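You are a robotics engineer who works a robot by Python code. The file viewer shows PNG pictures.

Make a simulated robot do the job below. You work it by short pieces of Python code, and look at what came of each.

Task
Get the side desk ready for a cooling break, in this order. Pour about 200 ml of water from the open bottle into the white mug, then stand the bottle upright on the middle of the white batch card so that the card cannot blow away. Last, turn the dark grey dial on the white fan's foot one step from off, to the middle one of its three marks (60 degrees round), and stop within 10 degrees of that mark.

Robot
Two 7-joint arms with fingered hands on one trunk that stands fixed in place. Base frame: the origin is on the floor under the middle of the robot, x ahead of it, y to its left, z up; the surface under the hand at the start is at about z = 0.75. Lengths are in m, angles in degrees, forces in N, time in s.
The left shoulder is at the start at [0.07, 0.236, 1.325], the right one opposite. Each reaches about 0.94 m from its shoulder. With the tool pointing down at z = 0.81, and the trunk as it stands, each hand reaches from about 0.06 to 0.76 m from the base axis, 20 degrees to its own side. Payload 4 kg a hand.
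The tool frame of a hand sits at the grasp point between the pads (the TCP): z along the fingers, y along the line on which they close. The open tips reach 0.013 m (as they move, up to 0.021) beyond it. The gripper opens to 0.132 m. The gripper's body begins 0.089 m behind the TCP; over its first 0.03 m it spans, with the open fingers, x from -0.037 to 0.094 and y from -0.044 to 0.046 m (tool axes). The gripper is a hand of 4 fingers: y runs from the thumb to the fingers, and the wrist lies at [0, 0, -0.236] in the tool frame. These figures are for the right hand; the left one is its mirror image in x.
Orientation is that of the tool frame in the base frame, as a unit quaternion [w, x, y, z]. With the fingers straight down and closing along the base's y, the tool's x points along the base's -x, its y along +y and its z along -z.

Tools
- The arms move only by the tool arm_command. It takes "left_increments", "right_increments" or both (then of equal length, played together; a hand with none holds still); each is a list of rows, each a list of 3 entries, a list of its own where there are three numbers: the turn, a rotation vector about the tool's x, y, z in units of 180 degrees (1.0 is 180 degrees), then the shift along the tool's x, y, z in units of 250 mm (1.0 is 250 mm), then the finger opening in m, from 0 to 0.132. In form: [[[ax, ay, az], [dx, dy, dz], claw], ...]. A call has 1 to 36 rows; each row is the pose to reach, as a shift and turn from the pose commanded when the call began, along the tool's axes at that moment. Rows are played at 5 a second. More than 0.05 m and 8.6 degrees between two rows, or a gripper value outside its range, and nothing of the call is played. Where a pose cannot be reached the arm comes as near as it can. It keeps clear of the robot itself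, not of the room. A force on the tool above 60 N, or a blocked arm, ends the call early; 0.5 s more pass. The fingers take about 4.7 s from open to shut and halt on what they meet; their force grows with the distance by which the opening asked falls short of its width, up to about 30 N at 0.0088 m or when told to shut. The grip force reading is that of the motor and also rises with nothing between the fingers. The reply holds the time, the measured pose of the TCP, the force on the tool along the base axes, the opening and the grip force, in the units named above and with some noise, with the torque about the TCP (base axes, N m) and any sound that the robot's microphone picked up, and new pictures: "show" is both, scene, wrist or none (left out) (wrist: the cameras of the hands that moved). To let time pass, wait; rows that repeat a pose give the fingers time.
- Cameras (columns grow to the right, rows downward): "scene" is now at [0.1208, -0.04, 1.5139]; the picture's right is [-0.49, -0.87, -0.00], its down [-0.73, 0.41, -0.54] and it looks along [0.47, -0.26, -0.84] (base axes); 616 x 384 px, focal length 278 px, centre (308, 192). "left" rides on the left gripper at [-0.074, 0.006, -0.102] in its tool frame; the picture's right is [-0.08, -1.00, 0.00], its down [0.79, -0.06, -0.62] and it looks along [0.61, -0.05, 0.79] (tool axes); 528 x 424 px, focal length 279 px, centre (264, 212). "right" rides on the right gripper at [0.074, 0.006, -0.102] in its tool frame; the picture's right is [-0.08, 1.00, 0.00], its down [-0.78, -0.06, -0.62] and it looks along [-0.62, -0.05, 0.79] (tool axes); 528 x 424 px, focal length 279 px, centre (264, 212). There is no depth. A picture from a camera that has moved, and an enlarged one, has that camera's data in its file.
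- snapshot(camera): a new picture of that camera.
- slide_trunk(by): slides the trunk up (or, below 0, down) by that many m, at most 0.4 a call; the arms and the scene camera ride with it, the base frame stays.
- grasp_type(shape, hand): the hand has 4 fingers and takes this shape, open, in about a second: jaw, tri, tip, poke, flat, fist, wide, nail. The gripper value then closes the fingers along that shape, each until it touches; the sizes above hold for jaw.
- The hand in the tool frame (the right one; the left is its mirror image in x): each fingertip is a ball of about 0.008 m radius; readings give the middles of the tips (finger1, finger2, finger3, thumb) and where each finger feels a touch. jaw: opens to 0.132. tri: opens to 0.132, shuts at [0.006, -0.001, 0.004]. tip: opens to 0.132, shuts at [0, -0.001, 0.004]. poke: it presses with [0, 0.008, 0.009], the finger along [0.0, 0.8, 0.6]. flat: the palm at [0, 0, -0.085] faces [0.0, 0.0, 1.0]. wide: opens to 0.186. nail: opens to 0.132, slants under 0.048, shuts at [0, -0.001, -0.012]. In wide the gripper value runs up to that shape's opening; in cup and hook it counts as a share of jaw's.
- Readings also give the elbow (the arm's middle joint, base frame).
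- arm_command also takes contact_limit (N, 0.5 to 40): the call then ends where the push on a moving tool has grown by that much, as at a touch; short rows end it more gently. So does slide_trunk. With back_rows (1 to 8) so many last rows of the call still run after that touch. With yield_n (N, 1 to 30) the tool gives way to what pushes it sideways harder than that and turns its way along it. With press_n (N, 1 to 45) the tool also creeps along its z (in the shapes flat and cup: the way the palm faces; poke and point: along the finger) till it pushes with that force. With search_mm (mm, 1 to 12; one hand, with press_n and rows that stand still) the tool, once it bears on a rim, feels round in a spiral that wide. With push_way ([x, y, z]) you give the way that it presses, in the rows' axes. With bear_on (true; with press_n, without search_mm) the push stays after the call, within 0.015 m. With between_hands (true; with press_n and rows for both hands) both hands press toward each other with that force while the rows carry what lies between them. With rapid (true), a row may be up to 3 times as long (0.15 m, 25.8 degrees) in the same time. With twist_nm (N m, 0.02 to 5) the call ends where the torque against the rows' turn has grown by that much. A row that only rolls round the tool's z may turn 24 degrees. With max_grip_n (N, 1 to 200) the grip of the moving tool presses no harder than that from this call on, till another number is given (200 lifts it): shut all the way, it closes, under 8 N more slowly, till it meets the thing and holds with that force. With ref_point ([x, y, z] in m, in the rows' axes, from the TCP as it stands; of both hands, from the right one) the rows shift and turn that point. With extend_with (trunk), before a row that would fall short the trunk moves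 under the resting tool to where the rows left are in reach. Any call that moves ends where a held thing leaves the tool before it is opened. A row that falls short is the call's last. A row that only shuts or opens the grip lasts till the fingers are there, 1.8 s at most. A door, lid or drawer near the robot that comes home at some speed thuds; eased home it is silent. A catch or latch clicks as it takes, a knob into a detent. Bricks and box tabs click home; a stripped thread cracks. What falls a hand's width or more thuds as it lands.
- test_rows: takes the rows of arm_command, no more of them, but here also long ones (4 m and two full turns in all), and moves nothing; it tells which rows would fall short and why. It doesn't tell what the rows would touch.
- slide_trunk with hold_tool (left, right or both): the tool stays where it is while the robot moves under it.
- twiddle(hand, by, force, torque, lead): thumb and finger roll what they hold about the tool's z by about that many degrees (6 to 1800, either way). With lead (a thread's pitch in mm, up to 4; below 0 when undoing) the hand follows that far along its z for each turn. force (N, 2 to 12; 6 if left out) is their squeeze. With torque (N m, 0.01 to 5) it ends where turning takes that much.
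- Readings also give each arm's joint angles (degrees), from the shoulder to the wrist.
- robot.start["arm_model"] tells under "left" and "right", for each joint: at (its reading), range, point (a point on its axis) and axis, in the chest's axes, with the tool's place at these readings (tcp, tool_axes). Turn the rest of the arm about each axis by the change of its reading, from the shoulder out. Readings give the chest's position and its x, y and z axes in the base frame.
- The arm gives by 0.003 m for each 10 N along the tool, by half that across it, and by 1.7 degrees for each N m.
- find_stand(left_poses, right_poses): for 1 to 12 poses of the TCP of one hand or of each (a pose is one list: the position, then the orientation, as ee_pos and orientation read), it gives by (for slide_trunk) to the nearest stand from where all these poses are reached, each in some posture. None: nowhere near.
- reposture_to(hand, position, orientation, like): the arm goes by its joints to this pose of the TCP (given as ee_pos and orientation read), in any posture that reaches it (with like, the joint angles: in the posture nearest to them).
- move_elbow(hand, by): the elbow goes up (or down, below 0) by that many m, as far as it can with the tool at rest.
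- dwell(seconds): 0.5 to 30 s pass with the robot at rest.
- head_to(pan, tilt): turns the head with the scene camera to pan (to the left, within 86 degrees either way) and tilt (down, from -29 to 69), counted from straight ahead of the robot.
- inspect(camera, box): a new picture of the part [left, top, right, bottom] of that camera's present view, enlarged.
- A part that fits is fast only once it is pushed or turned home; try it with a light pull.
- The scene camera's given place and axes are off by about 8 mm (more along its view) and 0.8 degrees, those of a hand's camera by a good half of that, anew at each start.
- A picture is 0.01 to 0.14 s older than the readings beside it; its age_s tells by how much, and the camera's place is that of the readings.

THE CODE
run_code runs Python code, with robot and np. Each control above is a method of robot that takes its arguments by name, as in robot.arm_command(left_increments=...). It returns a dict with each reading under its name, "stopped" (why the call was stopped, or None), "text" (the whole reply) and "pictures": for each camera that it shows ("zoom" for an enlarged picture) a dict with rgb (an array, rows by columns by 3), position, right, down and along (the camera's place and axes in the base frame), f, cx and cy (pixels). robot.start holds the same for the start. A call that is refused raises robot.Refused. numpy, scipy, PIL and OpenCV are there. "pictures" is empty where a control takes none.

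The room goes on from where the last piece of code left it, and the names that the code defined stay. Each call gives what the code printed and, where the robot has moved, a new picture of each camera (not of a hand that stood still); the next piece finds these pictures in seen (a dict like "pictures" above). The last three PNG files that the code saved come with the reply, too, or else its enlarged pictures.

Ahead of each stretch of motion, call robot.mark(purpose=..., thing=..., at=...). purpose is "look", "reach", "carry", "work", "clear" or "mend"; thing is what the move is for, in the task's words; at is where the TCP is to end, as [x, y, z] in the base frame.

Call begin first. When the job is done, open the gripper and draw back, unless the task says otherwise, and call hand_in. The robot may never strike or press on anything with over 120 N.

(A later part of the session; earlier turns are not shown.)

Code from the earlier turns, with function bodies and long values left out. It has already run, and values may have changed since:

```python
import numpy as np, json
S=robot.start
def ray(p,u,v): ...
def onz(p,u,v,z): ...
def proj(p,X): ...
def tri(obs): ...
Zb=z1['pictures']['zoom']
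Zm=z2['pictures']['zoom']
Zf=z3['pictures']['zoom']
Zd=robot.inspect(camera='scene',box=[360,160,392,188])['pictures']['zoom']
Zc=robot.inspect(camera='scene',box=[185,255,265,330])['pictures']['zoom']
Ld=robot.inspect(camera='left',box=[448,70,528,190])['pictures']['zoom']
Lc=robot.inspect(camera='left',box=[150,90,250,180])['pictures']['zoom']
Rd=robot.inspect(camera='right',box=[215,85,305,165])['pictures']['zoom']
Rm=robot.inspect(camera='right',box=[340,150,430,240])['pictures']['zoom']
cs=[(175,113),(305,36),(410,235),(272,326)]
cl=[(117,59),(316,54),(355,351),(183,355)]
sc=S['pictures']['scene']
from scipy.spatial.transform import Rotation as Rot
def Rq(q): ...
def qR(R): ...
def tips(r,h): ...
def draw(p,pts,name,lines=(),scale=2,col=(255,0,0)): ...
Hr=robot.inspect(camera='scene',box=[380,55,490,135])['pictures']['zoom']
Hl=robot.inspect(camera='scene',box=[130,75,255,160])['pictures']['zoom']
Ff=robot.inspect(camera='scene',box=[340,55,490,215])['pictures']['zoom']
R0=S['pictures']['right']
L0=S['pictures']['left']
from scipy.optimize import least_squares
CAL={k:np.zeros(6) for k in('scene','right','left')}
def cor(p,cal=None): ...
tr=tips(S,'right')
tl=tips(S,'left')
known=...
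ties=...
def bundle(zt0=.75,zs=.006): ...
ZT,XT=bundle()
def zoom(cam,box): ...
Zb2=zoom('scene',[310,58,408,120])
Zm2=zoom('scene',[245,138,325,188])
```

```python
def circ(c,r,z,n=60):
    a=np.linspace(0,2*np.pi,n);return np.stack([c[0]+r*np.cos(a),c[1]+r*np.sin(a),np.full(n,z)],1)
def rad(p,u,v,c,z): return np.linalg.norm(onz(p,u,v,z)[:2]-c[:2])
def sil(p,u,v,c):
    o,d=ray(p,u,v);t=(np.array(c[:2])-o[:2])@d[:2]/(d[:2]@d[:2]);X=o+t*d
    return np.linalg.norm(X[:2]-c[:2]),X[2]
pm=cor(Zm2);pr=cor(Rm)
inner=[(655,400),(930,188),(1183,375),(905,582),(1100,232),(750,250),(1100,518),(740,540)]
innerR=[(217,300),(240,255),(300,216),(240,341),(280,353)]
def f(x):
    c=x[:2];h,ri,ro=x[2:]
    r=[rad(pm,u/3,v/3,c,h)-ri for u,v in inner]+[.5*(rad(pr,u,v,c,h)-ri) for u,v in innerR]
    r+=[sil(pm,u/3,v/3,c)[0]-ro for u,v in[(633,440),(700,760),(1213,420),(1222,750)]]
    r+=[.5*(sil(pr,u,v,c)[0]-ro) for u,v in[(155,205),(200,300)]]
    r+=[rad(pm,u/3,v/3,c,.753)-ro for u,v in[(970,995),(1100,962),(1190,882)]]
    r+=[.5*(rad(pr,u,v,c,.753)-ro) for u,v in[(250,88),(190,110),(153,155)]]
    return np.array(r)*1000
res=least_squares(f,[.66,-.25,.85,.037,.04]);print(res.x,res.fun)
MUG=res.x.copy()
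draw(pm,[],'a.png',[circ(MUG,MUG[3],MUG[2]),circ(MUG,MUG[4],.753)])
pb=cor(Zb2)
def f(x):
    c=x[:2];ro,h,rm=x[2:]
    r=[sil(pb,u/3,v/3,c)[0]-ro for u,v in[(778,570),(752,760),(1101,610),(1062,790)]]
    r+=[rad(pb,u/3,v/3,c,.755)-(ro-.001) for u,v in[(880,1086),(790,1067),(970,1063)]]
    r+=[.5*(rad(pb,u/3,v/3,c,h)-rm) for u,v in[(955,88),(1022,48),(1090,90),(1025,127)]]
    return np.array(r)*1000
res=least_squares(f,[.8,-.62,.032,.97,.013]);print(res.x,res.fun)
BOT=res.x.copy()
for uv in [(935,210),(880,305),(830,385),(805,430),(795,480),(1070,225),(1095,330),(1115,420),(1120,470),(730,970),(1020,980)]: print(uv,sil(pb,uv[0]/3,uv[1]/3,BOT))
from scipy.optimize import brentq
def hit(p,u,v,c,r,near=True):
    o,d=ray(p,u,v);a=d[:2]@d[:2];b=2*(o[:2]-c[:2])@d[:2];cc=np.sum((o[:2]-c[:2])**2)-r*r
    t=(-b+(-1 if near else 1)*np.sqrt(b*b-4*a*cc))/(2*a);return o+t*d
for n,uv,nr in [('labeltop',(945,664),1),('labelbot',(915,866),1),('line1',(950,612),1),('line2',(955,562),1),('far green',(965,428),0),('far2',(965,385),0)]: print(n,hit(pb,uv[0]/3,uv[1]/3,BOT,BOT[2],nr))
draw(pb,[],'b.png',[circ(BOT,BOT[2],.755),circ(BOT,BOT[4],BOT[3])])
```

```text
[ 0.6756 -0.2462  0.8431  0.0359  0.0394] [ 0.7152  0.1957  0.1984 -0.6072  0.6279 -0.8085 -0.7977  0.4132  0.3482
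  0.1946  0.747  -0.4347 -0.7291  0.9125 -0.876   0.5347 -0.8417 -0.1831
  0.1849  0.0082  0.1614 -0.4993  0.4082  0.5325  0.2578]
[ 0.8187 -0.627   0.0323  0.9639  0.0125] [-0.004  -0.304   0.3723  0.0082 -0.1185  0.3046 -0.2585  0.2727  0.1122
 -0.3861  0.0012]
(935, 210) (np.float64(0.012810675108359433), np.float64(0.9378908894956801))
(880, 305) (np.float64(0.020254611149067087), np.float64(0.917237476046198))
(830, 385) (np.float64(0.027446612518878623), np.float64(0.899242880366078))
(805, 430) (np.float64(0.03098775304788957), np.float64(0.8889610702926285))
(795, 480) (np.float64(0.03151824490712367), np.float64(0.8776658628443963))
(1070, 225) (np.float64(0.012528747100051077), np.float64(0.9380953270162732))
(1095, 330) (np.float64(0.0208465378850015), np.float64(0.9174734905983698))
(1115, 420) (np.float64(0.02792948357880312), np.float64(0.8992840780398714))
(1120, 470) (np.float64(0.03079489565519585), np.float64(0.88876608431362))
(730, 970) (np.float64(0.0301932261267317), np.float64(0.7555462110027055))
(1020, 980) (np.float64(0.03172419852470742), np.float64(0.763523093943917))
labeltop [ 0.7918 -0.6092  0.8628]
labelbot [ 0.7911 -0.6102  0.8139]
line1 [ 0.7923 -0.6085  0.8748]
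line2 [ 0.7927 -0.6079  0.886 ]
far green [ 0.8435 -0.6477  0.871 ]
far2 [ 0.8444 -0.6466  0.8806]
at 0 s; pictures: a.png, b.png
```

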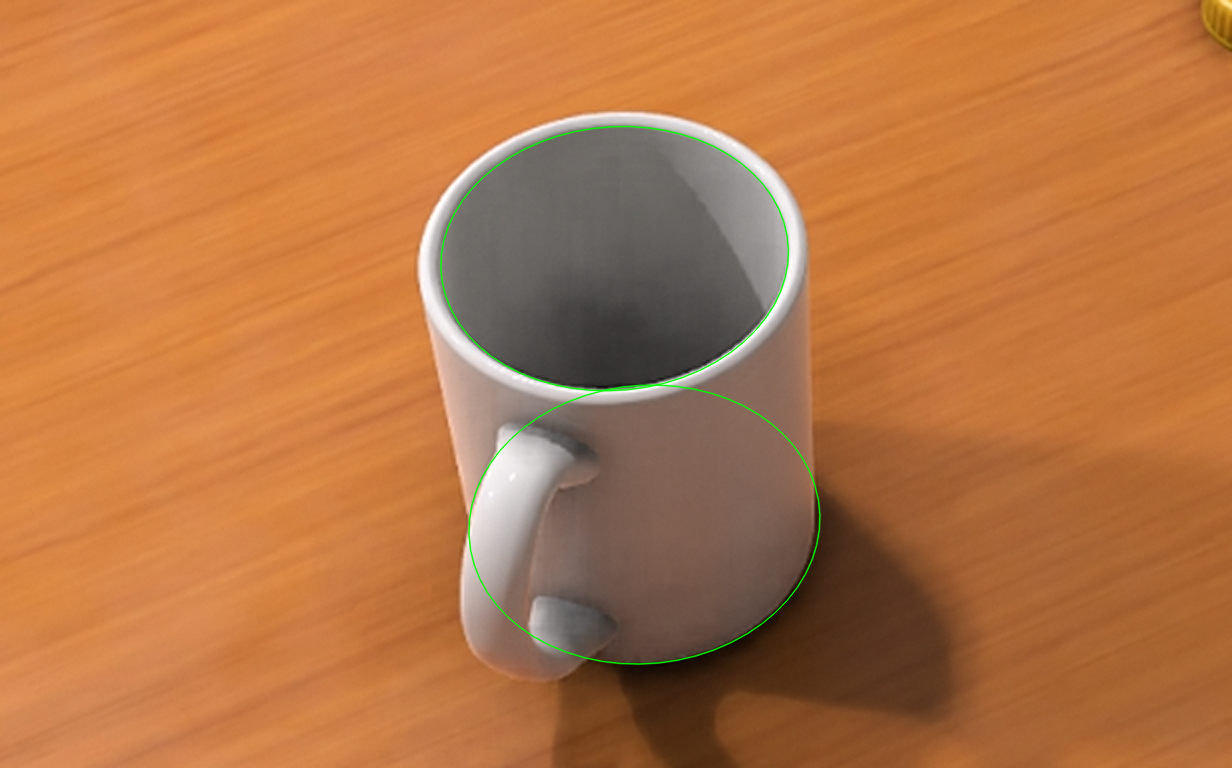

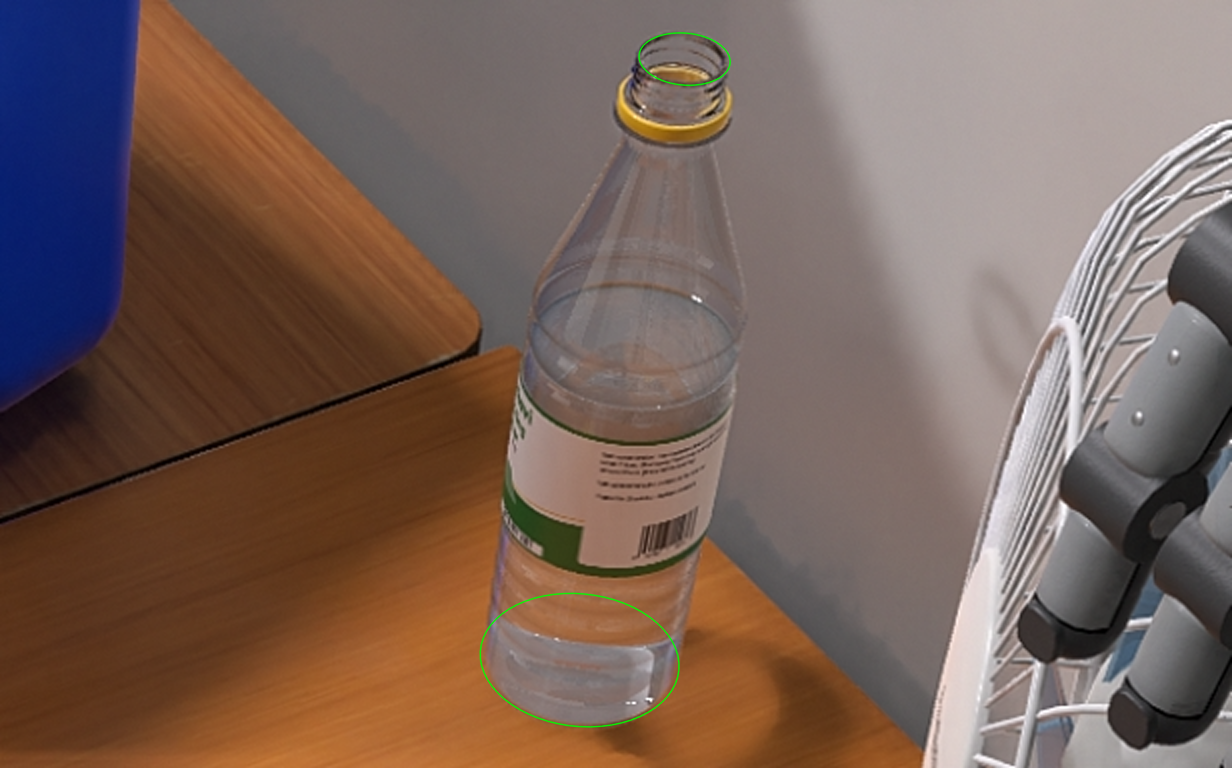

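```python
pf=cor(Ff);p0=cor(R0);pl=cor(L0)
rimR=[(632,148),(644,200),(632,270),(598,350),(553,435),(497,522),(440,590),(385,630),(352,632)]
rimS=[(617,46),(598,345),(585,430),(562,490),(535,535),(515,554)]
def ring(x,n=720,off=0,r=None):
    c=x[:3];az,el,R=x[3:6];R=R if r is None else r
    nn=np.array([np.cos(el)*np.cos(az),np.cos(el)*np.sin(az),np.sin(el)]);a=np.cross([0,0,1],nn);a/=np.linalg.norm(a);b=np.cross(nn,a)
    t=np.linspace(0,2*np.pi,n);return c+off*nn+R*(np.outer(np.cos(t),a)+np.outer(np.sin(t),b))
def f(x):
    P=ring(x,4000);r=[]
    for p,L in((p0,rimR),(pf,rimS)):
        for u,v in L:
            o,d=ray(p,u/2,v/2);r.append(np.linalg.norm(np.cross(P-o,d),axis=1).min())
    return np.array(r)*1000
res=least_squares(f,[.49,-.51,1.0,np.radians(60),0,.125],diff_step=1e-3);FAN=res.x.copy();print(FAN,np.degrees(FAN[3:5]),res.fun)
# base
pz=cor(Zf)
def f(x): return np.array([rad(pz,u,v,x,.753)-x[2] for u,v in[(166,240),(215,310),(340,355),(450,322),(493,240)]]+[rad(cor(Ld),u,v,x,.755)-x[2] for u,v in[(287,280),(320,358),(400,387),(480,374),(340,152)]])*1000
res=least_squares(f,[.47,-.53,.1]);FB=res.x;print(FB,res.fun)
pd=cor(Zd)
def f(x): return np.array([rad(pd,u,v,x,.7845)-x[2] for u,v in[(152,170),(195,90),(290,66),(400,108),(440,190),(400,264),(300,295),(195,260)]])*1000
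res=least_squares(f,[.5,-.48,.04]);print('plate',res.x,res.fun);PL=res.x
def f(x): return np.array([rad(pd,u,v,x,.7855)-x[2] for u,v in[(231,172),(250,209),(300,228),(345,214),(364,188)]])*1000
res=least_squares(f,[.5,-.48,.015]);print('knob',res.x,res.fun)
for z in(.808,.812,.816): print(z,[onz(pd,*uv,z)[:2] for uv in[(258,89),(383,105),(381,132),(252,115)]])
for uv in [(835,675),(305,148),(640,475)]: print('desk edge',onz(pf,uv[0]/2,uv[1]/2,.75))
psc=cor(sc)
for uv in [(159,155),(215,326),(277,113),(318,85)]: print(uv,onz(psc,*uv,.75))
lines=[ring(FAN,60),ring(FAN,60,.03,.10),ring(FAN,60,.04,.04),circ(FB,FB[2],.753),circ(PL,PL[2],.7845)]
draw(pf,[],'a.png',lines);draw(p0,[],'b.png',lines);draw(pl,[],'c.png',lines)
```

```text
[ 0.4903 -0.5215  1.0042  0.8455 -0.0901  0.1387] [48.441  -5.1607] [1.5746 1.2355 1.7475 0.1551 0.6942 0.7271 0.3576 0.2531 0.9153 1.8644
 0.6659 2.3398 1.5743 5.852  5.7757]
[ 0.4696 -0.5418  0.1088] [-1.8039  1.0789 -0.1563 -1.4702  0.457   0.2616 -0.6552  1.1287  0.0707
  1.0889]
plate [ 0.51   -0.4908  0.0346] [-0.6694 -0.5912  0.0308  0.9652 -0.0161 -1.1461  0.0151  1.4118]
knob [ 0.5101 -0.4912  0.0158] [-0.1933  0.2478  0.0777 -0.4146  0.2824]
0.808 [array([ 0.5233, -0.4843]), array([ 0.5053, -0.5073]), array([ 0.499, -0.502]), array([ 0.5175, -0.4785])]
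0.812 [array([ 0.521 , -0.4817]), array([ 0.5031, -0.5046]), array([ 0.4969, -0.4994]), array([ 0.5153, -0.476 ])]
0.816 [array([ 0.5187, -0.4792]), array([ 0.501 , -0.5019]), array([ 0.4947, -0.4967]), array([ 0.5131, -0.4735])]
desk edge [ 0.3196 -0.7023  0.75  ]
desk edge [ 0.9734 -0.7006  0.75  ]
desk edge [ 0.5212 -0.7058  0.75  ]
(159, 155) [0.9688 0.1266 0.75  ]
(215, 326) [0.3264 0.1236 0.75  ]
(277, 113) [ 0.9677 -0.3436  0.75  ]
(318, 85) [ 1.0465 -0.5792  0.75  ]
at 0 s; pictures: a.png, b.png, c.png
```

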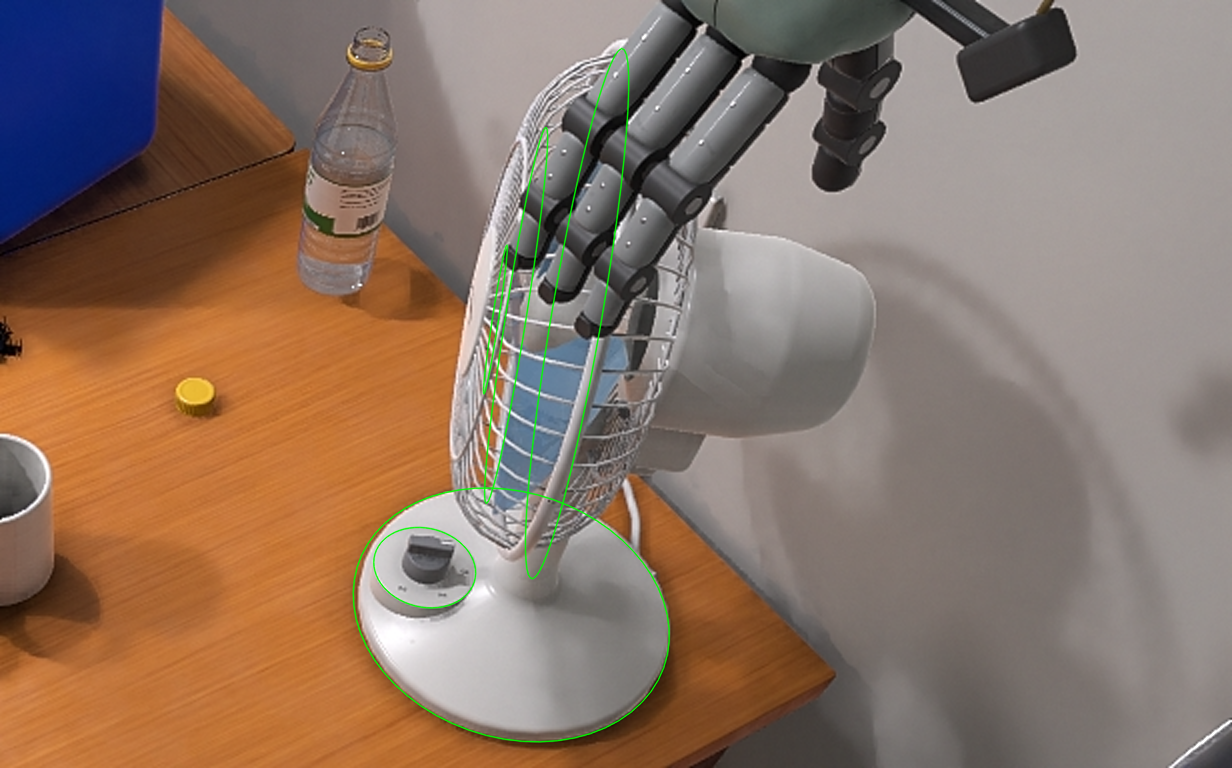

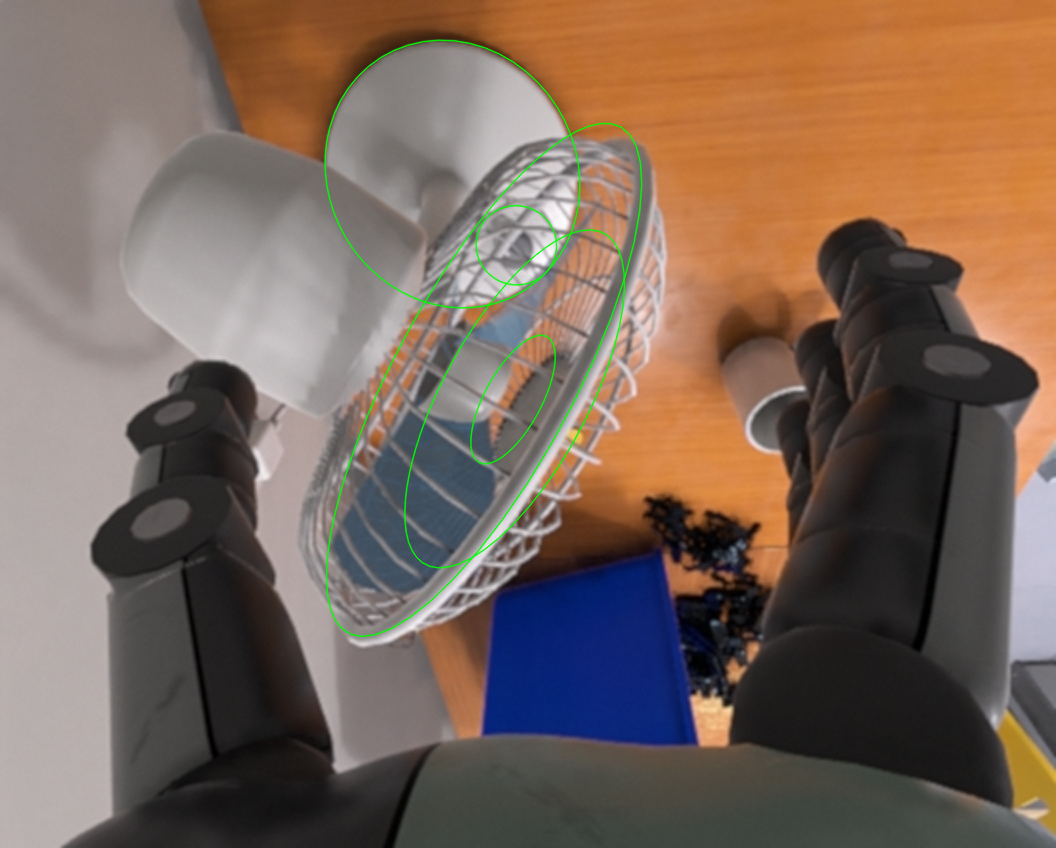

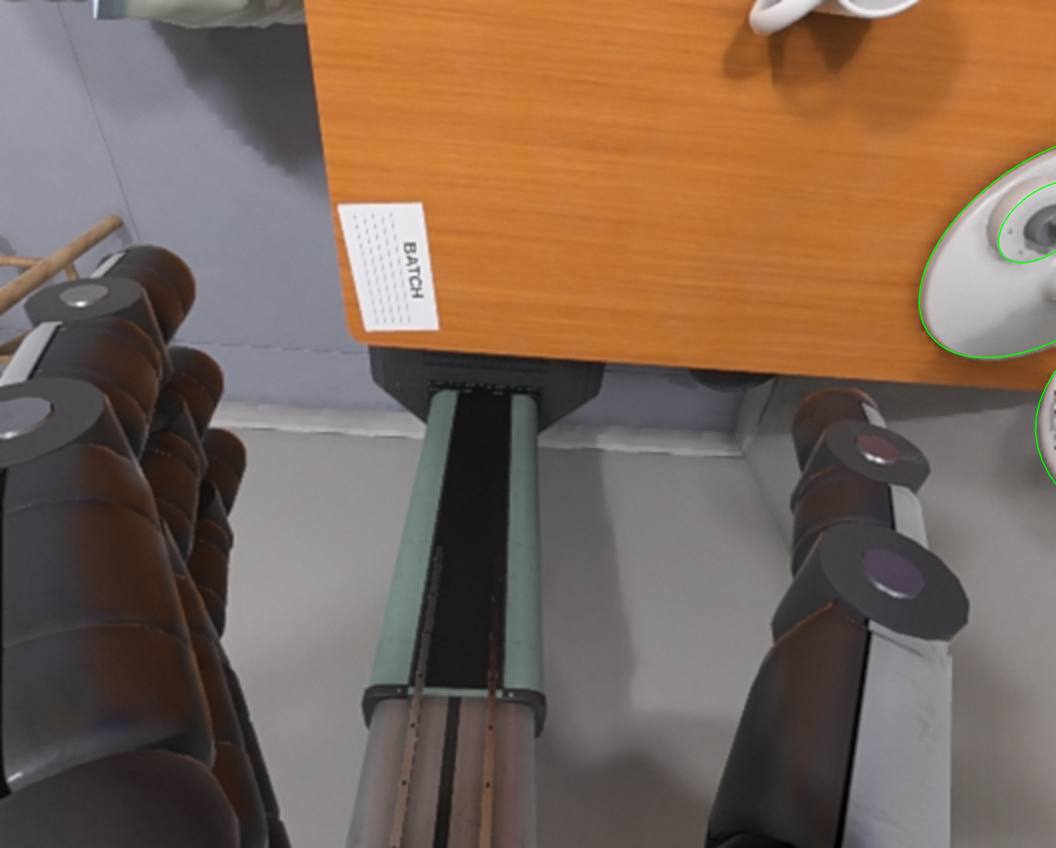

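```python
rimR2=rimR+[(615,143)]
extra=[(cor(Rd),[(2*330,2*70),(2*200,2*225),(2*100,2*370)])]
def f(x):
    P=ring(x,3000);r=[]
    for p,L in [(p0,rimR2),(pf,rimS+[(503,548)])]+extra:
        for u,v in L:
            o,d=ray(p,u/2,v/2);D=np.cross(P-o,d);n=np.linalg.norm(D,axis=1);r.append(n.min())
    return np.array(r)*1000
best=None
rng=np.random.default_rng(0)
for i in range(12):
    x0=np.array([.49,-.515,1.01,np.radians(50),0,.128])+rng.normal(size=6)*[.01,.01,.01,.05,.05,.005]
    res=least_squares(f,x0,x_scale=[1,1,1,5,5,1])
    if best is None or res.cost<best.cost: best=res
FAN=best.x.copy();print(FAN,np.degrees(FAN[3:5]),best.fun)
lines=[ring(FAN,60),ring(FAN,60,.035,.10),ring(FAN,60,.045,.04),ring(FAN,60,-.035,.10),ring(FAN,60,-.14,.05)]
draw(pf,[],'a.png',lines);draw(p0,[],'b.png',lines)
```

```text
[ 0.4924 -0.5112  1.0156  0.8779 -0.0039  0.1315] [50.2979 -0.2236] [0.5819 0.198  1.1944 0.4724 0.1412 0.0632 0.3294 1.5547 0.18   0.5459
 1.3179 1.8767 2.4514 1.6394 0.7564 1.2318 1.2935 0.37   0.2107 0.661 ]
at 0 s; pictures: a.png, b.png
```

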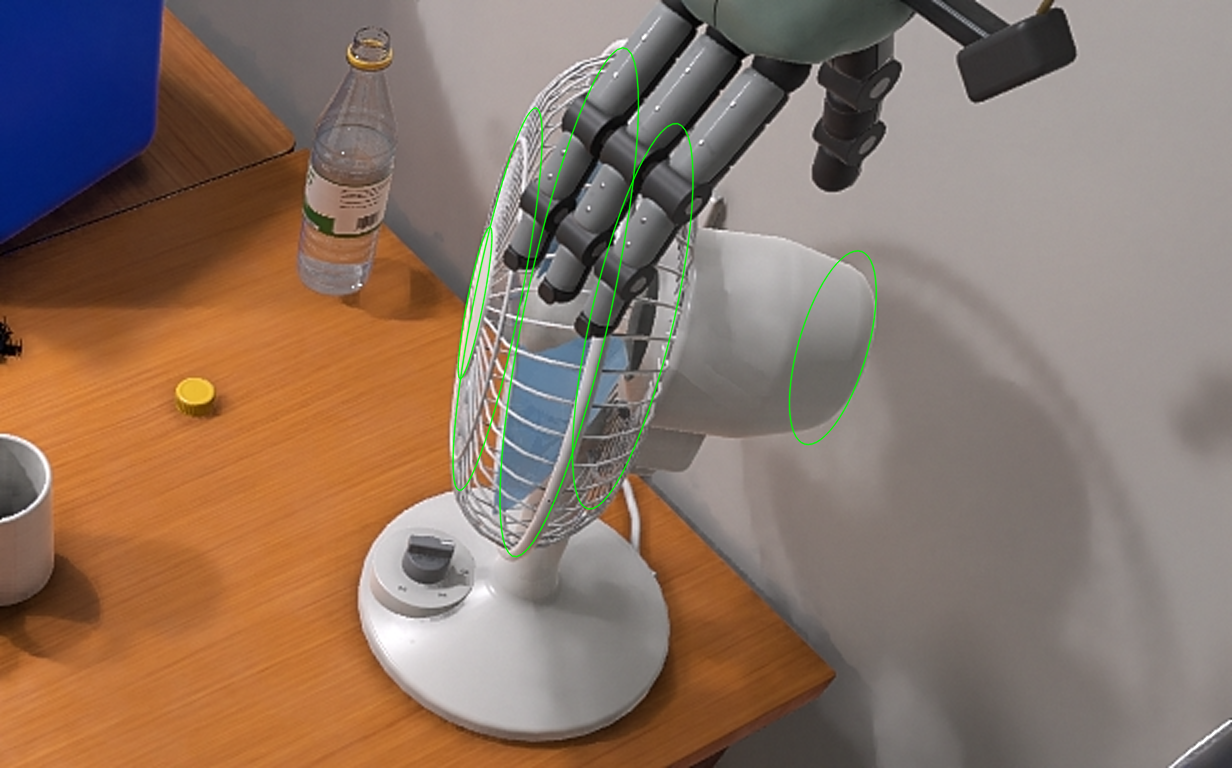

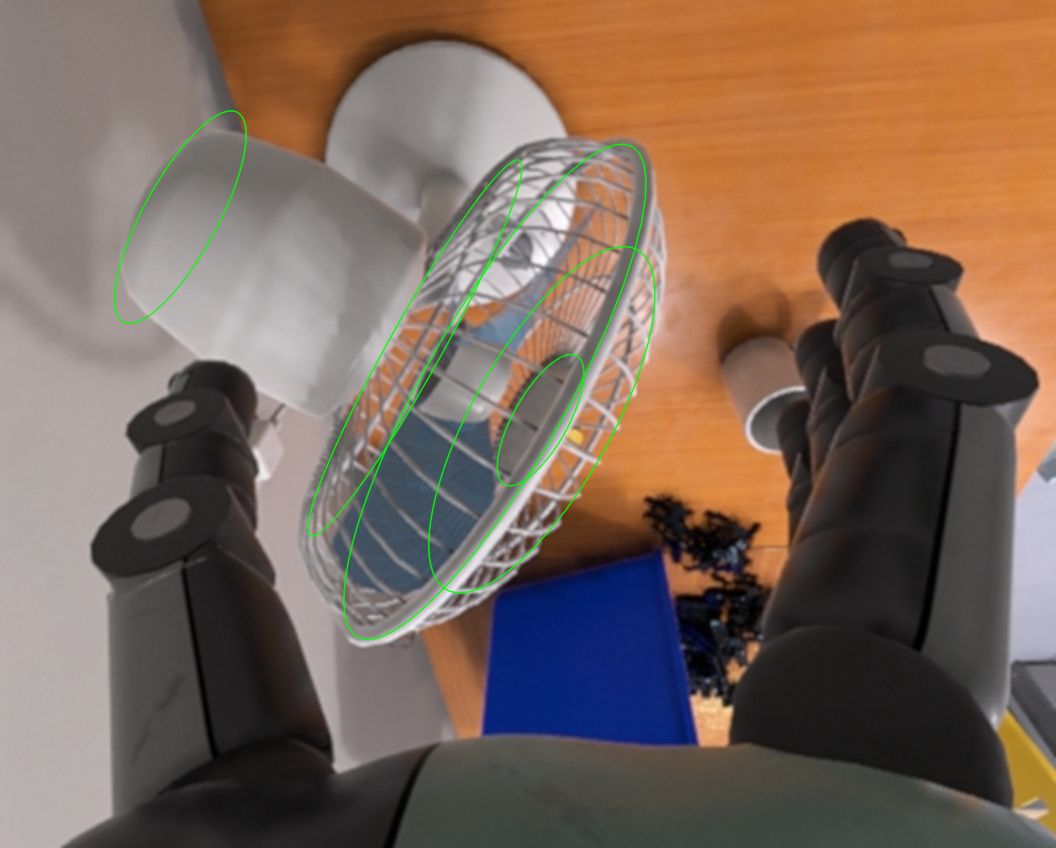

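```python
AM=S['arm_model'];CH0=np.array(S['chest position']);CA=np.array(S['chest axes']).T
def rv(a,t):
    K=np.array([[0,-a[2],a[1]],[a[2],0,-a[0]],[-a[1],a[0],0]]);return np.eye(3)+np.sin(t)*K+(1-np.cos(t))*K@K
MOD={h:dict(at=np.array(AM[h]['at']),P=np.array(AM[h]['point']),A=np.array([np.array(a)/np.linalg.norm(a) for a in AM[h]['axis']]),tcp=np.array(AM[h]['tcp']),T=np.array(AM[h]['tool_axes']).T,rng=np.array(AM[h]['range'])) for h in AM}
def fk(h,q,dz=0):
    m=MOD[h];R=CA.copy();t=CH0+[0,0,dz];P=[];A=[]
    for i in range(7):
        P.append(R@m['P'][i]+t);A.append(R@m['A'][i])
        Ri=rv(m['A'][i],np.radians(q[i]-m['at'][i]))
        t=t+R@(m['P'][i]-Ri@m['P'][i]);R=R@Ri
    return R@m['tcp']+t,R@m['T'],np.array(P),np.array(A)
print(fk('right',S['right_joint angles']))
print(fk('right',[0]*7)[2:],fk('right',[0]*7)[:2])
FN=np.array([np.cos(FAN[3]),np.sin(FAN[3]),0]);FC=FAN[:3]
def polysd(pts,poly):
    poly=np.array(poly);a=poly;b=np.roll(poly,-1,0);e=b-a
    w=pts[:,None,:]-a[None];t=np.clip((w*e).sum(-1)/(e*e).sum(-1),0,1)
    d=np.linalg.norm(w-t[...,None]*e,axis=-1).min(1)
    cr=e[None,:,0]*w[...,1]-e[None,:,1]*w[...,0]
    ins=(cr>0).all(1)|(cr<0).all(1);return np.where(ins,-d,d)
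cage=[(.047,.04),(.040,.105),(.028,.123),(.004,.136),(-.004,.136),(-.028,.123),(-.042,.105),(-.047,.05)]
cage=cage+[(a,-b) for a,b in cage[::-1]]
def sd_fan(X):
    D=X-FC;n=D@FN;r=np.linalg.norm(D-np.outer(n,FN),axis=1);Q=np.stack([n,r],1)
    return np.minimum(polysd(Q,cage),polysd(Q,[(-.04,.06),(-.145,.055),(-.145,-.055),(-.04,-.06)]))
def sd_cyl(X,c,r,z0,z1):
    a=np.linalg.norm(X[:,:2]-np.array(c[:2]),axis=1)-r;b=np.maximum(z0-X[:,2],X[:,2]-z1)
    return np.minimum(np.maximum(a,b),0)+np.hypot(np.maximum(a,0),np.maximum(b,0))
def sd_box(X,lo,hi):
    d=np.maximum(np.array(lo)-X,X-np.array(hi));return np.minimum(d.max(1),0)+np.linalg.norm(np.maximum(d,0),axis=1)
STEM=FB[:2]-.012*FN[:2]
OBS={'fan':sd_fan,'table':lambda X:sd_box(X,[.32,-.705,0],[1.6,.128,.75]),'wall':lambda X:X[:,1]+.72,
 'mug':lambda X:np.minimum(sd_cyl(X,MUG,.04,.75,.846),sd_cyl(X,[.615,-.238],.015,.75,.838)),
 'base':lambda X:np.minimum(sd_cyl(X,FB,.108,.75,.772),sd_cyl(X,STEM,.024,.75,.96)),
 'cap':lambda X:sd_cyl(X,[.742,-.447],.017,.75,.768),'bin':lambda X:sd_box(X,[.93,-.62,.75],[1.4,-.2,1.2])}
def seg(a,b,r,n): return [(a+(b-a)*t,r) for t in np.linspace(0,1,n)]
def hand_sph(h,w=.132):
    L=[];y=w/2+.009
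    for x in(-.023,0,.023): L+=seg(np.array([x,.034,-.085]),np.array([x,y,.003]),.011,5)
    L+=seg(np.array([0,-.034,-.085]),np.array([0,-y,.003]),.011,5)
    for x in(-.015,.015):
        for y in(-.022,.022):
            for z in(-.105,-.125): L.append((np.array([x,y,z]),.025))
    L+=seg(np.array([0,0,-.15]),np.array([0,0,-.236]),.04,4)
    L+=[(np.array([.078,y,-.104]),.016) for y in(-.01,.02)]+[(np.array([.055,0,-.12]),.012)]
    P=np.array([a for a,_ in L]);r=np.array([b for _,b in L])
    if h=='left':P[:,0]*=-1
    return P,r
def arm_sph(h,q,dz,w=.132,hs=None):
    p,R,P,A=fk(h,q,dz)
    L=seg(P[1],P[3],.06,8)+seg(P[3],P[4],.052,8)+seg(P[4],P[5],.048,3)
    HP,Hr_=hs or hand_sph(h,w)
    return np.vstack([[a for a,_ in L],p+HP@R.T]),np.concatenate([[b for _,b in L],Hr_])
def clear(h,q,dz,w=.132,hs=None):
    X,r=arm_sph(h,q,dz,w,hs);return {k:(round(float((f(X)-r).min()),3),int((f(X)-r).argmin())) for k,f in OBS.items()}
def ik(h,p,R,q0,dz,it=60):
    q=np.array(q0,float);m=MOD[h]
    for _ in range(it):
        pp,RR,P,A=fk(h,q,dz);e=np.concatenate([p-pp,.3*Rot.from_matrix(R@RR.T).as_rotvec()])
        if np.linalg.norm(e)<1e-4:break
        J=np.vstack([np.cross(A,pp-P).T,.3*A.T]);free=np.ones(7)
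        for k in range(3):
            Jf=J*free;dq=np.degrees(Jf.T@np.linalg.solve(Jf@Jf.T+1e-4*np.eye(6),e))
            bad=((q<=m['rng'][:,0]+1e-6)&(dq<0))|((q>=m['rng'][:,1]-1e-6)&(dq>0))
            if not bad.any():break
            free[bad]=0
        dq*=min(1,15/max(1e-9,np.abs(dq).max()));q=np.clip(q+dq,m['rng'][:,0],m['rng'][:,1])
    return q,np.linalg.norm(e)
def Rside(yaw,pitch=0,roll=0):
    y,p=np.radians([yaw,pitch]);z=np.array([np.cos(y)*np.cos(p),np.sin(y)*np.cos(p),-np.sin(p)])
    yy=np.array([np.sin(y),-np.cos(y),0]);x=np.cross(yy,z);return np.array([x,yy,z]).T@rv([0,0,1],np.radians(roll))
def sols(h,p,R,dz,n=25,w=.132,hs=None,keys=('fan','wall','mug','table')):
    out=[];m=MOD[h]
    for i in range(n):
        q,e=ik(h,p,R,rng.uniform(m['rng'][:,0],m['rng'][:,1]),dz)
        if e<1e-3:
            c=clear(h,q,dz,w,hs);out.append((min(c[k][0] for k in keys),q,c))
    return sorted(out,key=lambda a:-a[0])
import time;t0=time.time()
G=np.array([BOT[0],BOT[1],.84])
for dz in(-.15,-.25,-.35):
  for yaw in(-45,-55,-65):
    for pit in(0,12):
        R=Rside(yaw,pit);o=sols('right',G+.005*R[:,2],R,dz,12,keys=('fan','wall','mug'))
        print(dz,yaw,pit,len(o),*( (o[0][0],o[0][1].round(),fk('right',o[0][1],dz)[2][3].round(2),o[0][2]['fan'],o[0][2]['table'],o[0][2]['wall'],'worst',o[-1][0]) if o else ()))
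print(time.time()-t0)
```

```text
(array([ 0.4065, -0.4733,  1.1513]), array([[-1.    ,  0.0005,  0.0018],
       [ 0.0005,  1.    , -0.0017],
       [-0.0018, -0.0017, -1.    ]]), array([[ 0.0695, -0.1625,  1.3251],
       [ 0.0695, -0.2358,  1.3251],
       [ 0.0763, -0.3245,  1.3794],
       [ 0.1236, -0.5294,  1.5055],
       [ 0.387 , -0.4414,  1.4569],
       [ 0.4061, -0.4729,  1.3876],
       [ 0.4063, -0.473 ,  1.3326]]), array([[-0.0004, -1.    ,  0.    ],
       [-0.9921,  0.0004,  0.1253],
       [ 0.0655, -0.8508,  0.5214],
       [-0.0166,  0.5215,  0.8531],
       [ 0.4579, -0.7545,  0.4701],
       [ 0.8547,  0.5191,  0.0006],
       [ 0.0018, -0.0017, -1.    ]]))
(array([[ 0.0695, -0.1625,  1.3251],
       [ 0.0695, -0.2358,  1.3251],
       [ 0.0694, -0.2358,  1.2209],
       [ 0.1009, -0.2358,  0.9778],
       [ 0.0695, -0.2358,  0.6976],
       [ 0.0695, -0.2357,  0.6191],
       [ 0.0695, -0.2358,  0.5641]]), array([[-0.0004, -1.    ,  0.    ],
       [-1.    ,  0.0004, -0.    ],
       [-0.0001, -0.    , -1.    ],
       [-0.0003, -1.    ,  0.    ],
       [-1.    ,  0.0004,  0.    ],
       [-0.0004, -1.    , -0.0001],
       [ 0.    ,  0.0001, -1.    ]])) (array([ 0.0695, -0.2357,  0.3828]), array([[ 0.0004,  1.    ,  0.    ],
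       [ 1.    , -0.0004,  0.0001],
       [ 0.0001,  0.0001, -1.    ]]))
-0.15 -45 0 0
-0.15 -45 12 8 0.02 [55.  6. 55. 32. 10.  8. 52.] [ 0.36 -0.3   0.99] (0.023, 11) (0.055, 23) (0.02, 33) worst -0.067
-0.15 -55 0 0
-0.15 -55 12 0
-0.15 -65 0 0
-0.15 -65 12 0
-0.25 -45 0 7 0.023 [53.  1. 50. 48.  7.  7. 54.] [ 0.36 -0.27  0.88] (0.06, 13) (0.042, 18) (0.023, 33) worst -0.058
-0.25 -45 12 8 0.02 [54.  2. 42. 51. 20. -9. 57.] [ 0.36 -0.27  0.89] (0.052, 13) (0.055, 23) (0.02, 33) worst -0.083
-0.25 -55 0 9 0.032 [ 72.   8. 138.  17. -42.   9. -35.] [ 0.39 -0.31  0.95] (0.052, 10) (0.031, 15) (0.032, 33) worst -0.047
-0.25 -55 12 6 0.029 [62.  2. 45. 38. 30.  6. 56.] [ 0.39 -0.27  0.93] (0.069, 11) (0.055, 23) (0.029, 33) worst -0.036
-0.25 -65 0 0
-0.25 -65 12 6 0.039 [74.  6. 83. 19. 14. 37. 27.] [ 0.4  -0.3   0.99] (0.045, 10) (0.055, 23) (0.039, 33) worst 0.009
-0.35 -45 0 10 0.023 [54.  1. 38. 59. 17. -7. 58.] [ 0.36 -0.26  0.79] (0.084, 14) (-0.021, 7) (0.023, 33) worst -0.079
-0.35 -45 12 6 0.02 [ 52.  13.  12.  58.  31. -30.  78.] [ 0.35 -0.32  0.79] (0.061, 13) (-0.018, 7) (0.02, 33) worst -0.078
-0.35 -55 0 6 0.032 [61. -1. 43. 49. 25.  8. 52.] [ 0.39 -0.25  0.83] (0.105, 13) (0.017, 7) (0.032, 33) worst -0.059
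-0.35 -55 12 9 0.029 [ 63.   4.  27.  46.  41. -11.  62.] [ 0.39 -0.28  0.84] (0.089, 12) (0.033, 7) (0.029, 33) worst -0.063
-0.35 -65 0 9 0.042 [ 72.  16. -57.   7.  43. -40. 141.] [ 0.4  -0.31  0.89] (0.076, 10) (0.006, 15) (0.043, 33) worst -0.017
-0.35 -65 12 7 0.039 [ 70.  22. -46.  26.  41. -51. 128.] [ 0.39 -0.35  0.88] (0.044, 10) (0.049, 15) (0.039, 33) worst -0.035
2.02968692779541
at 0 s; pictures: none, as the robot has not moved
```

```python
print('floor corner',onz(pl,736/2,432/2,0),onz(pl,752/2,395/2,0))
print('socket',tri([(p0,268/2,420/2),(pf,716/2,200/2)]))
DIAL=np.array([.509,-.490,.797])
def track(h,poses,q0,dz,w=.132,hs=None,keys=('fan','wall','mug','table')):
    q=q0;Q=[];worst={}
    for i,(p,R) in enumerate(poses):
        d=dz[i] if np.ndim(dz) else dz
        q,e=ik(h,p,R,q,d)
        if e>1e-3: return None
        c=clear(h,q,d,w,hs);Q.append(q)
        for k in keys:
            if k not in worst or c[k][0]<worst[k][0]: worst[k]=(*c[k],i)
    return np.array(Q),worst
for h in('right','left'):
  for dz in(0,-.1,-.2,-.3):
    for az0 in(120,105):
      for pit in(38,):
        roll=180 if h=='right' else 0
        poses=[(DIAL,Rside(a-180,pit,roll)) for a in np.linspace(az0,az0-60,7)]
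        o=sols(h,*poses[-1],dz,20,w=.03);res=[]
        for _,q,c in o:
            t=track(h,poses[::-1],q,dz,.03)
            if t:
                arm=min((sd_fan(arm_sph(h,qq,dz)[0][:19])-.055).min() for qq in t[0])
                lim=np.minimum(t[0]-MOD[h]['rng'][:,0],MOD[h]['rng'][:,1]-t[0]).min()
                res.append((min(arm,lim/300),arm,lim,t))
        res.sort(key=lambda a:-a[0])
        print(h,dz,az0,pit,len(res))
        for r in res[:2]: print('    ',round(r[1],3),round(r[2]),r[3][0][-1].round(),r[3][0][0].round(),r[3][1]['fan'],r[3][1]['mug'])
```

```text
floor corner [-0.3371 -0.7221  0.    ] [-0.2045 -0.7258  0.    ]
socket (array([ 0.4843, -0.5962,  1.059 ]), [np.float64(0.003974190404453714), np.float64(0.003974190404453788)])
right 0 120 38 3
     0.003 7 [ 25.  57. -67.  95.   1. -80.  29.] [  33.   25.  -39.   52.    8. -108.   33.] (0.006, 14, 5) (0.072, 18, 0)
     0.037 0 [  7.  40. -45.  89.  60. -70. -41.] [ 42.  13. -50.  23.  66. -99. -19.] (0.011, 39, 6) (0.054, 15, 0)
right 0 105 38 6
     0.045 0 [  19.  -23.   36.   83.   52.  -13. -108.] [  65.    7.  139.   18.   30.   82. -108.] (0.019, 39, 6) (0.071, 18, 1)
     0.059 0 [  79.  -22.  145.   87.  -21.    2. -168.] [  68.    1.  147.   29.  -12.   77. -145.] (0.019, 39, 6) (0.071, 18, 1)
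right -0.1 120 38 3
     0.037 0 [  11.  -22.   27.  107.   53.  -33. -126.] [ 60. -15.  67.  49.  84.  21. -86.] (0.011, 39, 6) (0.072, 18, 0)
     0.037 0 [  11.  -22.   27.  107.   53.  -33. -126.] [ 60. -14.  67.  49.  84.  21. -86.] (0.011, 39, 6) (0.072, 18, 0)
right -0.1 105 38 2
     0.053 0 [  20.  -23.   28.   97.   66.  -21. -122.] [ 76.   4. 121.  27.  75.  71. -75.] (0.019, 39, 6) (0.071, 18, 1)
     0.054 0 [  20.  -23.   28.   97.   66.  -21. -122.] [ 76.   4. 121.  28.  75.  70. -75.] (0.019, 39, 6) (0.071, 18, 1)
right -0.2 120 38 0
right -0.2 105 38 0
right -0.3 120 38 0
right -0.3 105 38 0
left 0 120 38 0
left 0 105 38 0
left -0.1 120 38 0
left -0.1 105 38 0
left -0.2 120 38 0
left -0.2 105 38 0
left -0.3 120 38 0
left -0.3 105 38 0
at 0 s; pictures: none, as the robot has not moved
```

```python
from scipy.spatial.transform import Slerp
CMD={h:(np.array(S[h+'_ee_pos']),Rq(S[h+'_orientation'])) for h in('right','left')}
def mkrows(h,poses,ws):
    p0,R0_=CMD[h];rows=[]
    if np.ndim(ws)==0: ws=[ws]*len(poses)
    for (p,R),w in zip(poses,ws):
        rows.append([(Rot.from_matrix(R0_.T@R).as_rotvec()/np.pi).tolist(),(R0_.T@(np.array(p)-p0)/.25).tolist(),float(w)])
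    return rows
def lerp(a,b,n,ease=False):
    s=np.linspace(0,1,n+1)[1:]
    if ease: s=s*s*(3-2*s)
    sl=Slerp([0,1],Rot.from_matrix([a[1],b[1]]))
    return [(a[0]+(b[0]-a[0])*t,sl(t).as_matrix()) for t in s]
q0=np.array(S['right_joint angles'])
for dz in(-.22,-.25,-.28):
  for yaw in(-45,-50):
    R=Rside(yaw,0);G=np.array([BOT[0],BOT[1],.84])+.008*R[:,2]
    o=sols('right',G,R,dz,60,w=.105,keys=('fan',))
    print(dz,yaw,len(o))
    for c,q,cc in o[::4]: print('   ',q.round(),fk('right',q,dz)[2][3].round(2),cc['fan'],cc['table'],cc['mug'],cc['base'])
R=Rside(-48,0)
t=robot.test_rows(right_increments=mkrows('right',lerp(CMD['right'],(np.array([.70,-.45,1.25]),R),20),.11));print(t)
print(robot.find_stand(right_poses=[list(map(float,np.array([BOT[0],BOT[1],.84])+.008*R[:,2]))+qR(R)]))
```

```text
-0.22 -45 41
    [56.  1. 65. 40. -4. 12. 41.] [ 0.37 -0.27  0.92] (0.047, 13) (0.042, 18) (0.1, 14) (0.051, 15)
    [55.  2. 62. 40. -1. 13. 44.] [ 0.36 -0.27  0.92] (0.047, 13) (0.042, 18) (0.1, 14) (0.052, 15)
    [50.  8. 33. 39. 16. 10. 72.] [ 0.35 -0.3   0.9 ] (0.043, 12) (0.042, 18) (0.092, 15) (0.057, 14)
    [49. 10. 25. 37. 21.  8. 80.] [ 0.34 -0.31  0.9 ] (0.042, 12) (0.042, 18) (0.09, 15) (0.056, 14)
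    [ 76.   8. 147.  30. -37. -13. -36.] [ 0.39 -0.3   1.  ] (0.038, 10) (0.042, 18) (0.075, 15) (0.068, 17)
    [ 48.  19.  -7.  32.  34.  -2. 109.] [ 0.34 -0.34  0.91] (0.028, 11) (0.035, 15) (0.089, 15) (0.045, 14)
    [ 50.  24. -27.  30.  37. -12. 127.] [ 0.33 -0.36  0.92] (0.017, 11) (0.025, 15) (0.097, 15) (0.033, 14)
    [ 53.  30. -55.  30.  37. -26. 150.] [ 0.33 -0.39  0.93] (-0.004, 11) (0.02, 15) (0.119, 15) (0.018, 15)
    [ 59.  36. -80.  34.  31. -39. 172.] [ 0.33 -0.41  0.96] (-0.033, 11) (0.031, 15) (0.132, 18) (0.016, 15)
    [  69.   39. -105.   38.   19.  -48. -164.] [ 0.34 -0.43  0.99] (-0.064, 11) (0.042, 18) (0.132, 18) (0.024, 12)
    [  77.   38. -123.   40.    6.  -52. -143.] [ 0.35 -0.43  1.02] (-0.073, 10) (0.042, 18) (0.132, 18) (0.029, 12)
-0.22 -50 42
    [60.  2. 70. 34. -3. 20. 35.] [ 0.37 -0.28  0.94] (0.051, 12) (0.042, 18) (0.085, 15) (0.066, 15)
    [57.  4. 54. 34.  9. 20. 51.] [ 0.37 -0.28  0.93] (0.051, 12) (0.042, 18) (0.081, 15) (0.073, 15)
    [ 69.   6. 117.  24. -32.  11. -12.] [ 0.38 -0.3   0.97] (0.044, 11) (0.035, 15) (0.078, 15) (0.059, 15)
    [55. 12. 12. 23. 34. 11. 93.] [ 0.36 -0.32  0.94] (0.04, 10) (0.042, 18) (0.064, 15) (0.078, 14)
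    [ 59.  15.  -5.  14.  39.   6. 110.] [ 0.37 -0.32  0.96] (0.034, 10) (0.042, 18) (0.061, 15) (0.077, 14)
    [ 68.  10. 136.  14. -39.   5. -31.] [ 0.38 -0.32  0.96] (0.034, 10) (0.034, 15) (0.069, 15) (0.066, 14)
    [ 67.  12. 138.  11. -39.   6. -33.] [ 0.37 -0.33  0.95] (0.031, 10) (0.034, 15) (0.07, 15) (0.064, 14)
    [ 60.  29. -76.  24.  32. -39. 169.] [ 0.35 -0.38  0.95] (-0.01, 11) (0.028, 15) (0.115, 17) (0.029, 15)
    [ 60.  30. -80.  26.  30. -41. 172.] [ 0.35 -0.39  0.95] (-0.016, 11) (0.031, 15) (0.116, 17) (0.029, 15)
    [  69.   35. -104.   33.   15.  -52. -162.] [ 0.35 -0.41  0.99] (-0.048, 10) (0.042, 18) (0.118, 18) (0.045, 12)
    [  71.   35. -109.   34.   10.  -53. -155.] [ 0.35 -0.41  1.  ] (-0.053, 10) (0.042, 18) (0.118, 18) (0.045, 12)
-0.25 -45 34
    [ 68.  -3.  94.  45. -19.   4.  12.] [ 0.39 -0.25  0.94] (0.061, 13) (0.039, 15) (0.087, 13) (0.049, 15)
    [ 62.  -3.  78.  46. -10.   7.  27.] [ 0.38 -0.25  0.92] (0.06, 13) (0.042, 18) (0.089, 13) (0.049, 15)
    [48.  9. 25. 44. 21.  3. 78.] [ 0.34 -0.3   0.87] (0.053, 12) (0.042, 18) (0.089, 15) (0.048, 14)
    [47. 14. 10. 42. 28. -1. 92.] [ 0.33 -0.33  0.87] (0.047, 12) (0.036, 15) (0.088, 15) (0.042, 13)
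    [ 46.  18.  -1.  41.  32.  -6. 102.] [ 0.33 -0.34  0.87] (0.042, 12) (0.03, 15) (0.089, 15) (0.035, 13)
    [ 50.  31. -42.  39.  37. -25. 137.] [ 0.32 -0.4   0.9 ] (0.01, 11) (0.015, 15) (0.114, 15) (0.013, 14)
    [ 62.  41. -82.  42.  29. -44. 172.] [ 0.32 -0.44  0.94] (-0.04, 11) (0.03, 15) (0.132, 18) (0.014, 15)
    [  89.   33. -146.   45.  -15.  -51. -112.] [ 0.37 -0.41  1.05] (-0.059, 10) (0.042, 18) (0.128, 15) (0.051, 12)
    [  77.   42. -115.   46.   11.  -53. -155.] [ 0.34 -0.45  1.  ] (-0.079, 11) (0.042, 18) (0.132, 18) (0.015, 12)
-0.25 -50 43
    [62. -2. 73. 42. -3. 15. 31.] [ 0.38 -0.26  0.92] (0.067, 13) (0.042, 18) (0.078, 14) (0.066, 15)
    [ 70.  -1. 100.  39. -21.  11.   5.] [ 0.39 -0.26  0.95] (0.067, 12) (0.039, 15) (0.075, 14) (0.062, 15)
    [53.  6. 32. 38. 24. 10. 71.] [ 0.36 -0.29  0.89] (0.063, 12) (0.042, 18) (0.068, 15) (0.071, 14)
    [ 77.   3. 130.  33. -35.   1. -22.] [ 0.4  -0.28  0.98] (0.06, 11) (0.037, 15) (0.065, 15) (0.072, 15)
    [ 79.   7. 147.  30. -40.  -7. -38.] [ 0.4  -0.29  0.99] (0.052, 10) (0.042, 18) (0.057, 15) (0.083, 17)
    [ 53.  20. -22.  29.  41. -13. 119.] [ 0.35 -0.35  0.9 ] (0.038, 11) (0.022, 15) (0.072, 15) (0.046, 13)
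    [ 56.  30. -57.  31.  39. -34. 148.] [ 0.34 -0.38  0.91] (0.008, 10) (0.015, 15) (0.102, 15) (0.023, 14)
    [ 63.  36. -83.  37.  29. -47. 172.] [ 0.34 -0.42  0.94] (-0.029, 10) (0.03, 15) (0.118, 18) (0.024, 15)
    [ 63.  36. -83.  37.  29. -47. 172.] [ 0.34 -0.42  0.94] (-0.029, 10) (0.03, 15) (0.118, 18) (0.024, 15)
    [  70.   39.  -99.   40.   18.  -53. -170.] [ 0.34 -0.43  0.97] (-0.052, 10) (0.042, 18) (0.118, 18) (0.033, 12)
    [  76.   39. -112.   42.    7.  -56. -153.] [ 0.35 -0.43  0.99] (-0.065, 10) (0.042, 18) (0.118, 18) (0.034, 11)
-0.28 -45 37
    [ 79.  -3. 117.  48. -27.  -5. -10.] [ 0.41 -0.25  0.97] (0.069, 12) (0.039, 15) (0.076, 14) (0.058, 15)
    [ 84.   0. 131.  47. -32. -11. -22.] [ 0.41 -0.26  0.99] (0.065, 12) (0.042, 18) (0.073, 14) (0.066, 15)
    [ 88.   5. 147.  46. -35. -18. -37.] [ 0.41 -0.28  1.01] (0.054, 11) (0.042, 18) (0.071, 15) (0.068, 18)
    [ 46.  24. -15.  46.  35. -17. 112.] [ 0.32 -0.37  0.85] (0.043, 12) (0.017, 15) (0.097, 15) (0.014, 13)
    [ 61.  43. -75.  47.  30. -44. 164.] [ 0.31 -0.45  0.92] (-0.026, 11) (0.023, 15) (0.132, 18) (0.008, 15)
    [ 65.  44. -84.  48.  26. -47. 172.] [ 0.32 -0.46  0.93] (-0.038, 11) (0.03, 15) (0.132, 18) (0.013, 15)
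    [  74.   45. -102.   50.   18.  -52. -171.] [ 0.32 -0.46  0.96] (-0.062, 11) (0.042, 18) (0.132, 18) (0.007, 12)
    [  94.   35. -146.   50.  -17.  -52. -113.] [ 0.37 -0.42  1.04] (-0.066, 10) (0.042, 18) (0.129, 17) (0.045, 11)
    [  81.   45. -116.   51.    9.  -54. -155.] [ 0.33 -0.46  0.99] (-0.081, 11) (0.042, 18) (0.132, 18) (0.009, 12)
    [  91.   40. -135.   51.   -7.  -54. -130.] [ 0.35 -0.44  1.03] (-0.084, 10) (0.042, 18) (0.132, 18) (0.025, 11)
-0.28 -50 33
    [ 74.  -4. 104.  45. -21.   7.   1.] [ 0.4  -0.24  0.94] (0.078, 12) (0.038, 15) (0.068, 14) (0.065, 15)
    [58. -1. 54. 47. 11. 10. 48.] [ 0.37 -0.26  0.88] (0.076, 13) (0.042, 18) (0.071, 14) (0.069, 14)
    [51. 15.  3. 40. 37. -5. 95.] [ 0.35 -0.33  0.86] (0.062, 11) (0.031, 15) (0.064, 15) (0.049, 13)
    [ 51.  22. -20.  38.  41. -18. 114.] [ 0.34 -0.36  0.86] (0.047, 11) (0.016, 15) (0.074, 15) (0.032, 13)
    [ 52.  26. -34.  37.  42. -25. 125.] [ 0.34 -0.37  0.87] (0.036, 11) (0.011, 15) (0.084, 15) (0.022, 13)
    [ 66.  40. -84.  44.  27. -51. 172.] [ 0.33 -0.44  0.93] (-0.031, 11) (0.029, 15) (0.118, 18) (0.022, 15)
    [  73.   42.  -99.   46.   16.  -56. -171.] [ 0.33 -0.45  0.96] (-0.054, 11) (0.042, 18) (0.118, 18) (0.024, 12)
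    [  75.   42. -103.   46.   13.  -56. -166.] [ 0.34 -0.45  0.97] (-0.059, 11) (0.042, 18) (0.118, 18) (0.024, 12)
    [  82.   41. -117.   47.    0.  -58. -148.] [ 0.35 -0.44  0.99] (-0.072, 10) (0.042, 18) (0.118, 18) (0.027, 11)
{'stopped': None, 'text': 'right hand would fall short: row 6, 7, 8, 9, 10, 11, 12, 13, 14, 15, 16, 17, 18, 19, 20 (row 6: joint 2, 5 at its end (1 is at the shoulder); short by 0.006 m and 2.0 degrees; another posture of the arm reaches the last pose; with extend_with the robot looks for a place from which the rows are in reach)\nright fingertips at the last pose, as now bent (base frame): [[0.647, -0.502, 1.275], [0.647, -0.502, 1.252], [0.647, -0.502, 1.229], [0.757, -0.401, 1.252]]', 'right hand would fall short': 'row 6, 7, 8, 9, 10, 11, 12, 13, 14, 15, 16, 17, 18, 19, 20 (row 6: joint 2, 5 at its end (1 is at the shoulder); short by 0.006 m and 2.0 degrees; another posture of the arm reaches the last pose; with extend_with the robot looks for a place from which the rows are in reach)', 'right fingertips at the last pose, as now bent (base frame)': [[0.647, -0.502, 1.275], [0.647, -0.502, 1.252], [0.647, -0.502, 1.229], [0.757, -0.401, 1.252]], 'pictures': {}}
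{'stopped': None, 'text': 'by: -0.4', 'by': -0.4, 'pictures': {}}
at 0 s; pictures: scene
```

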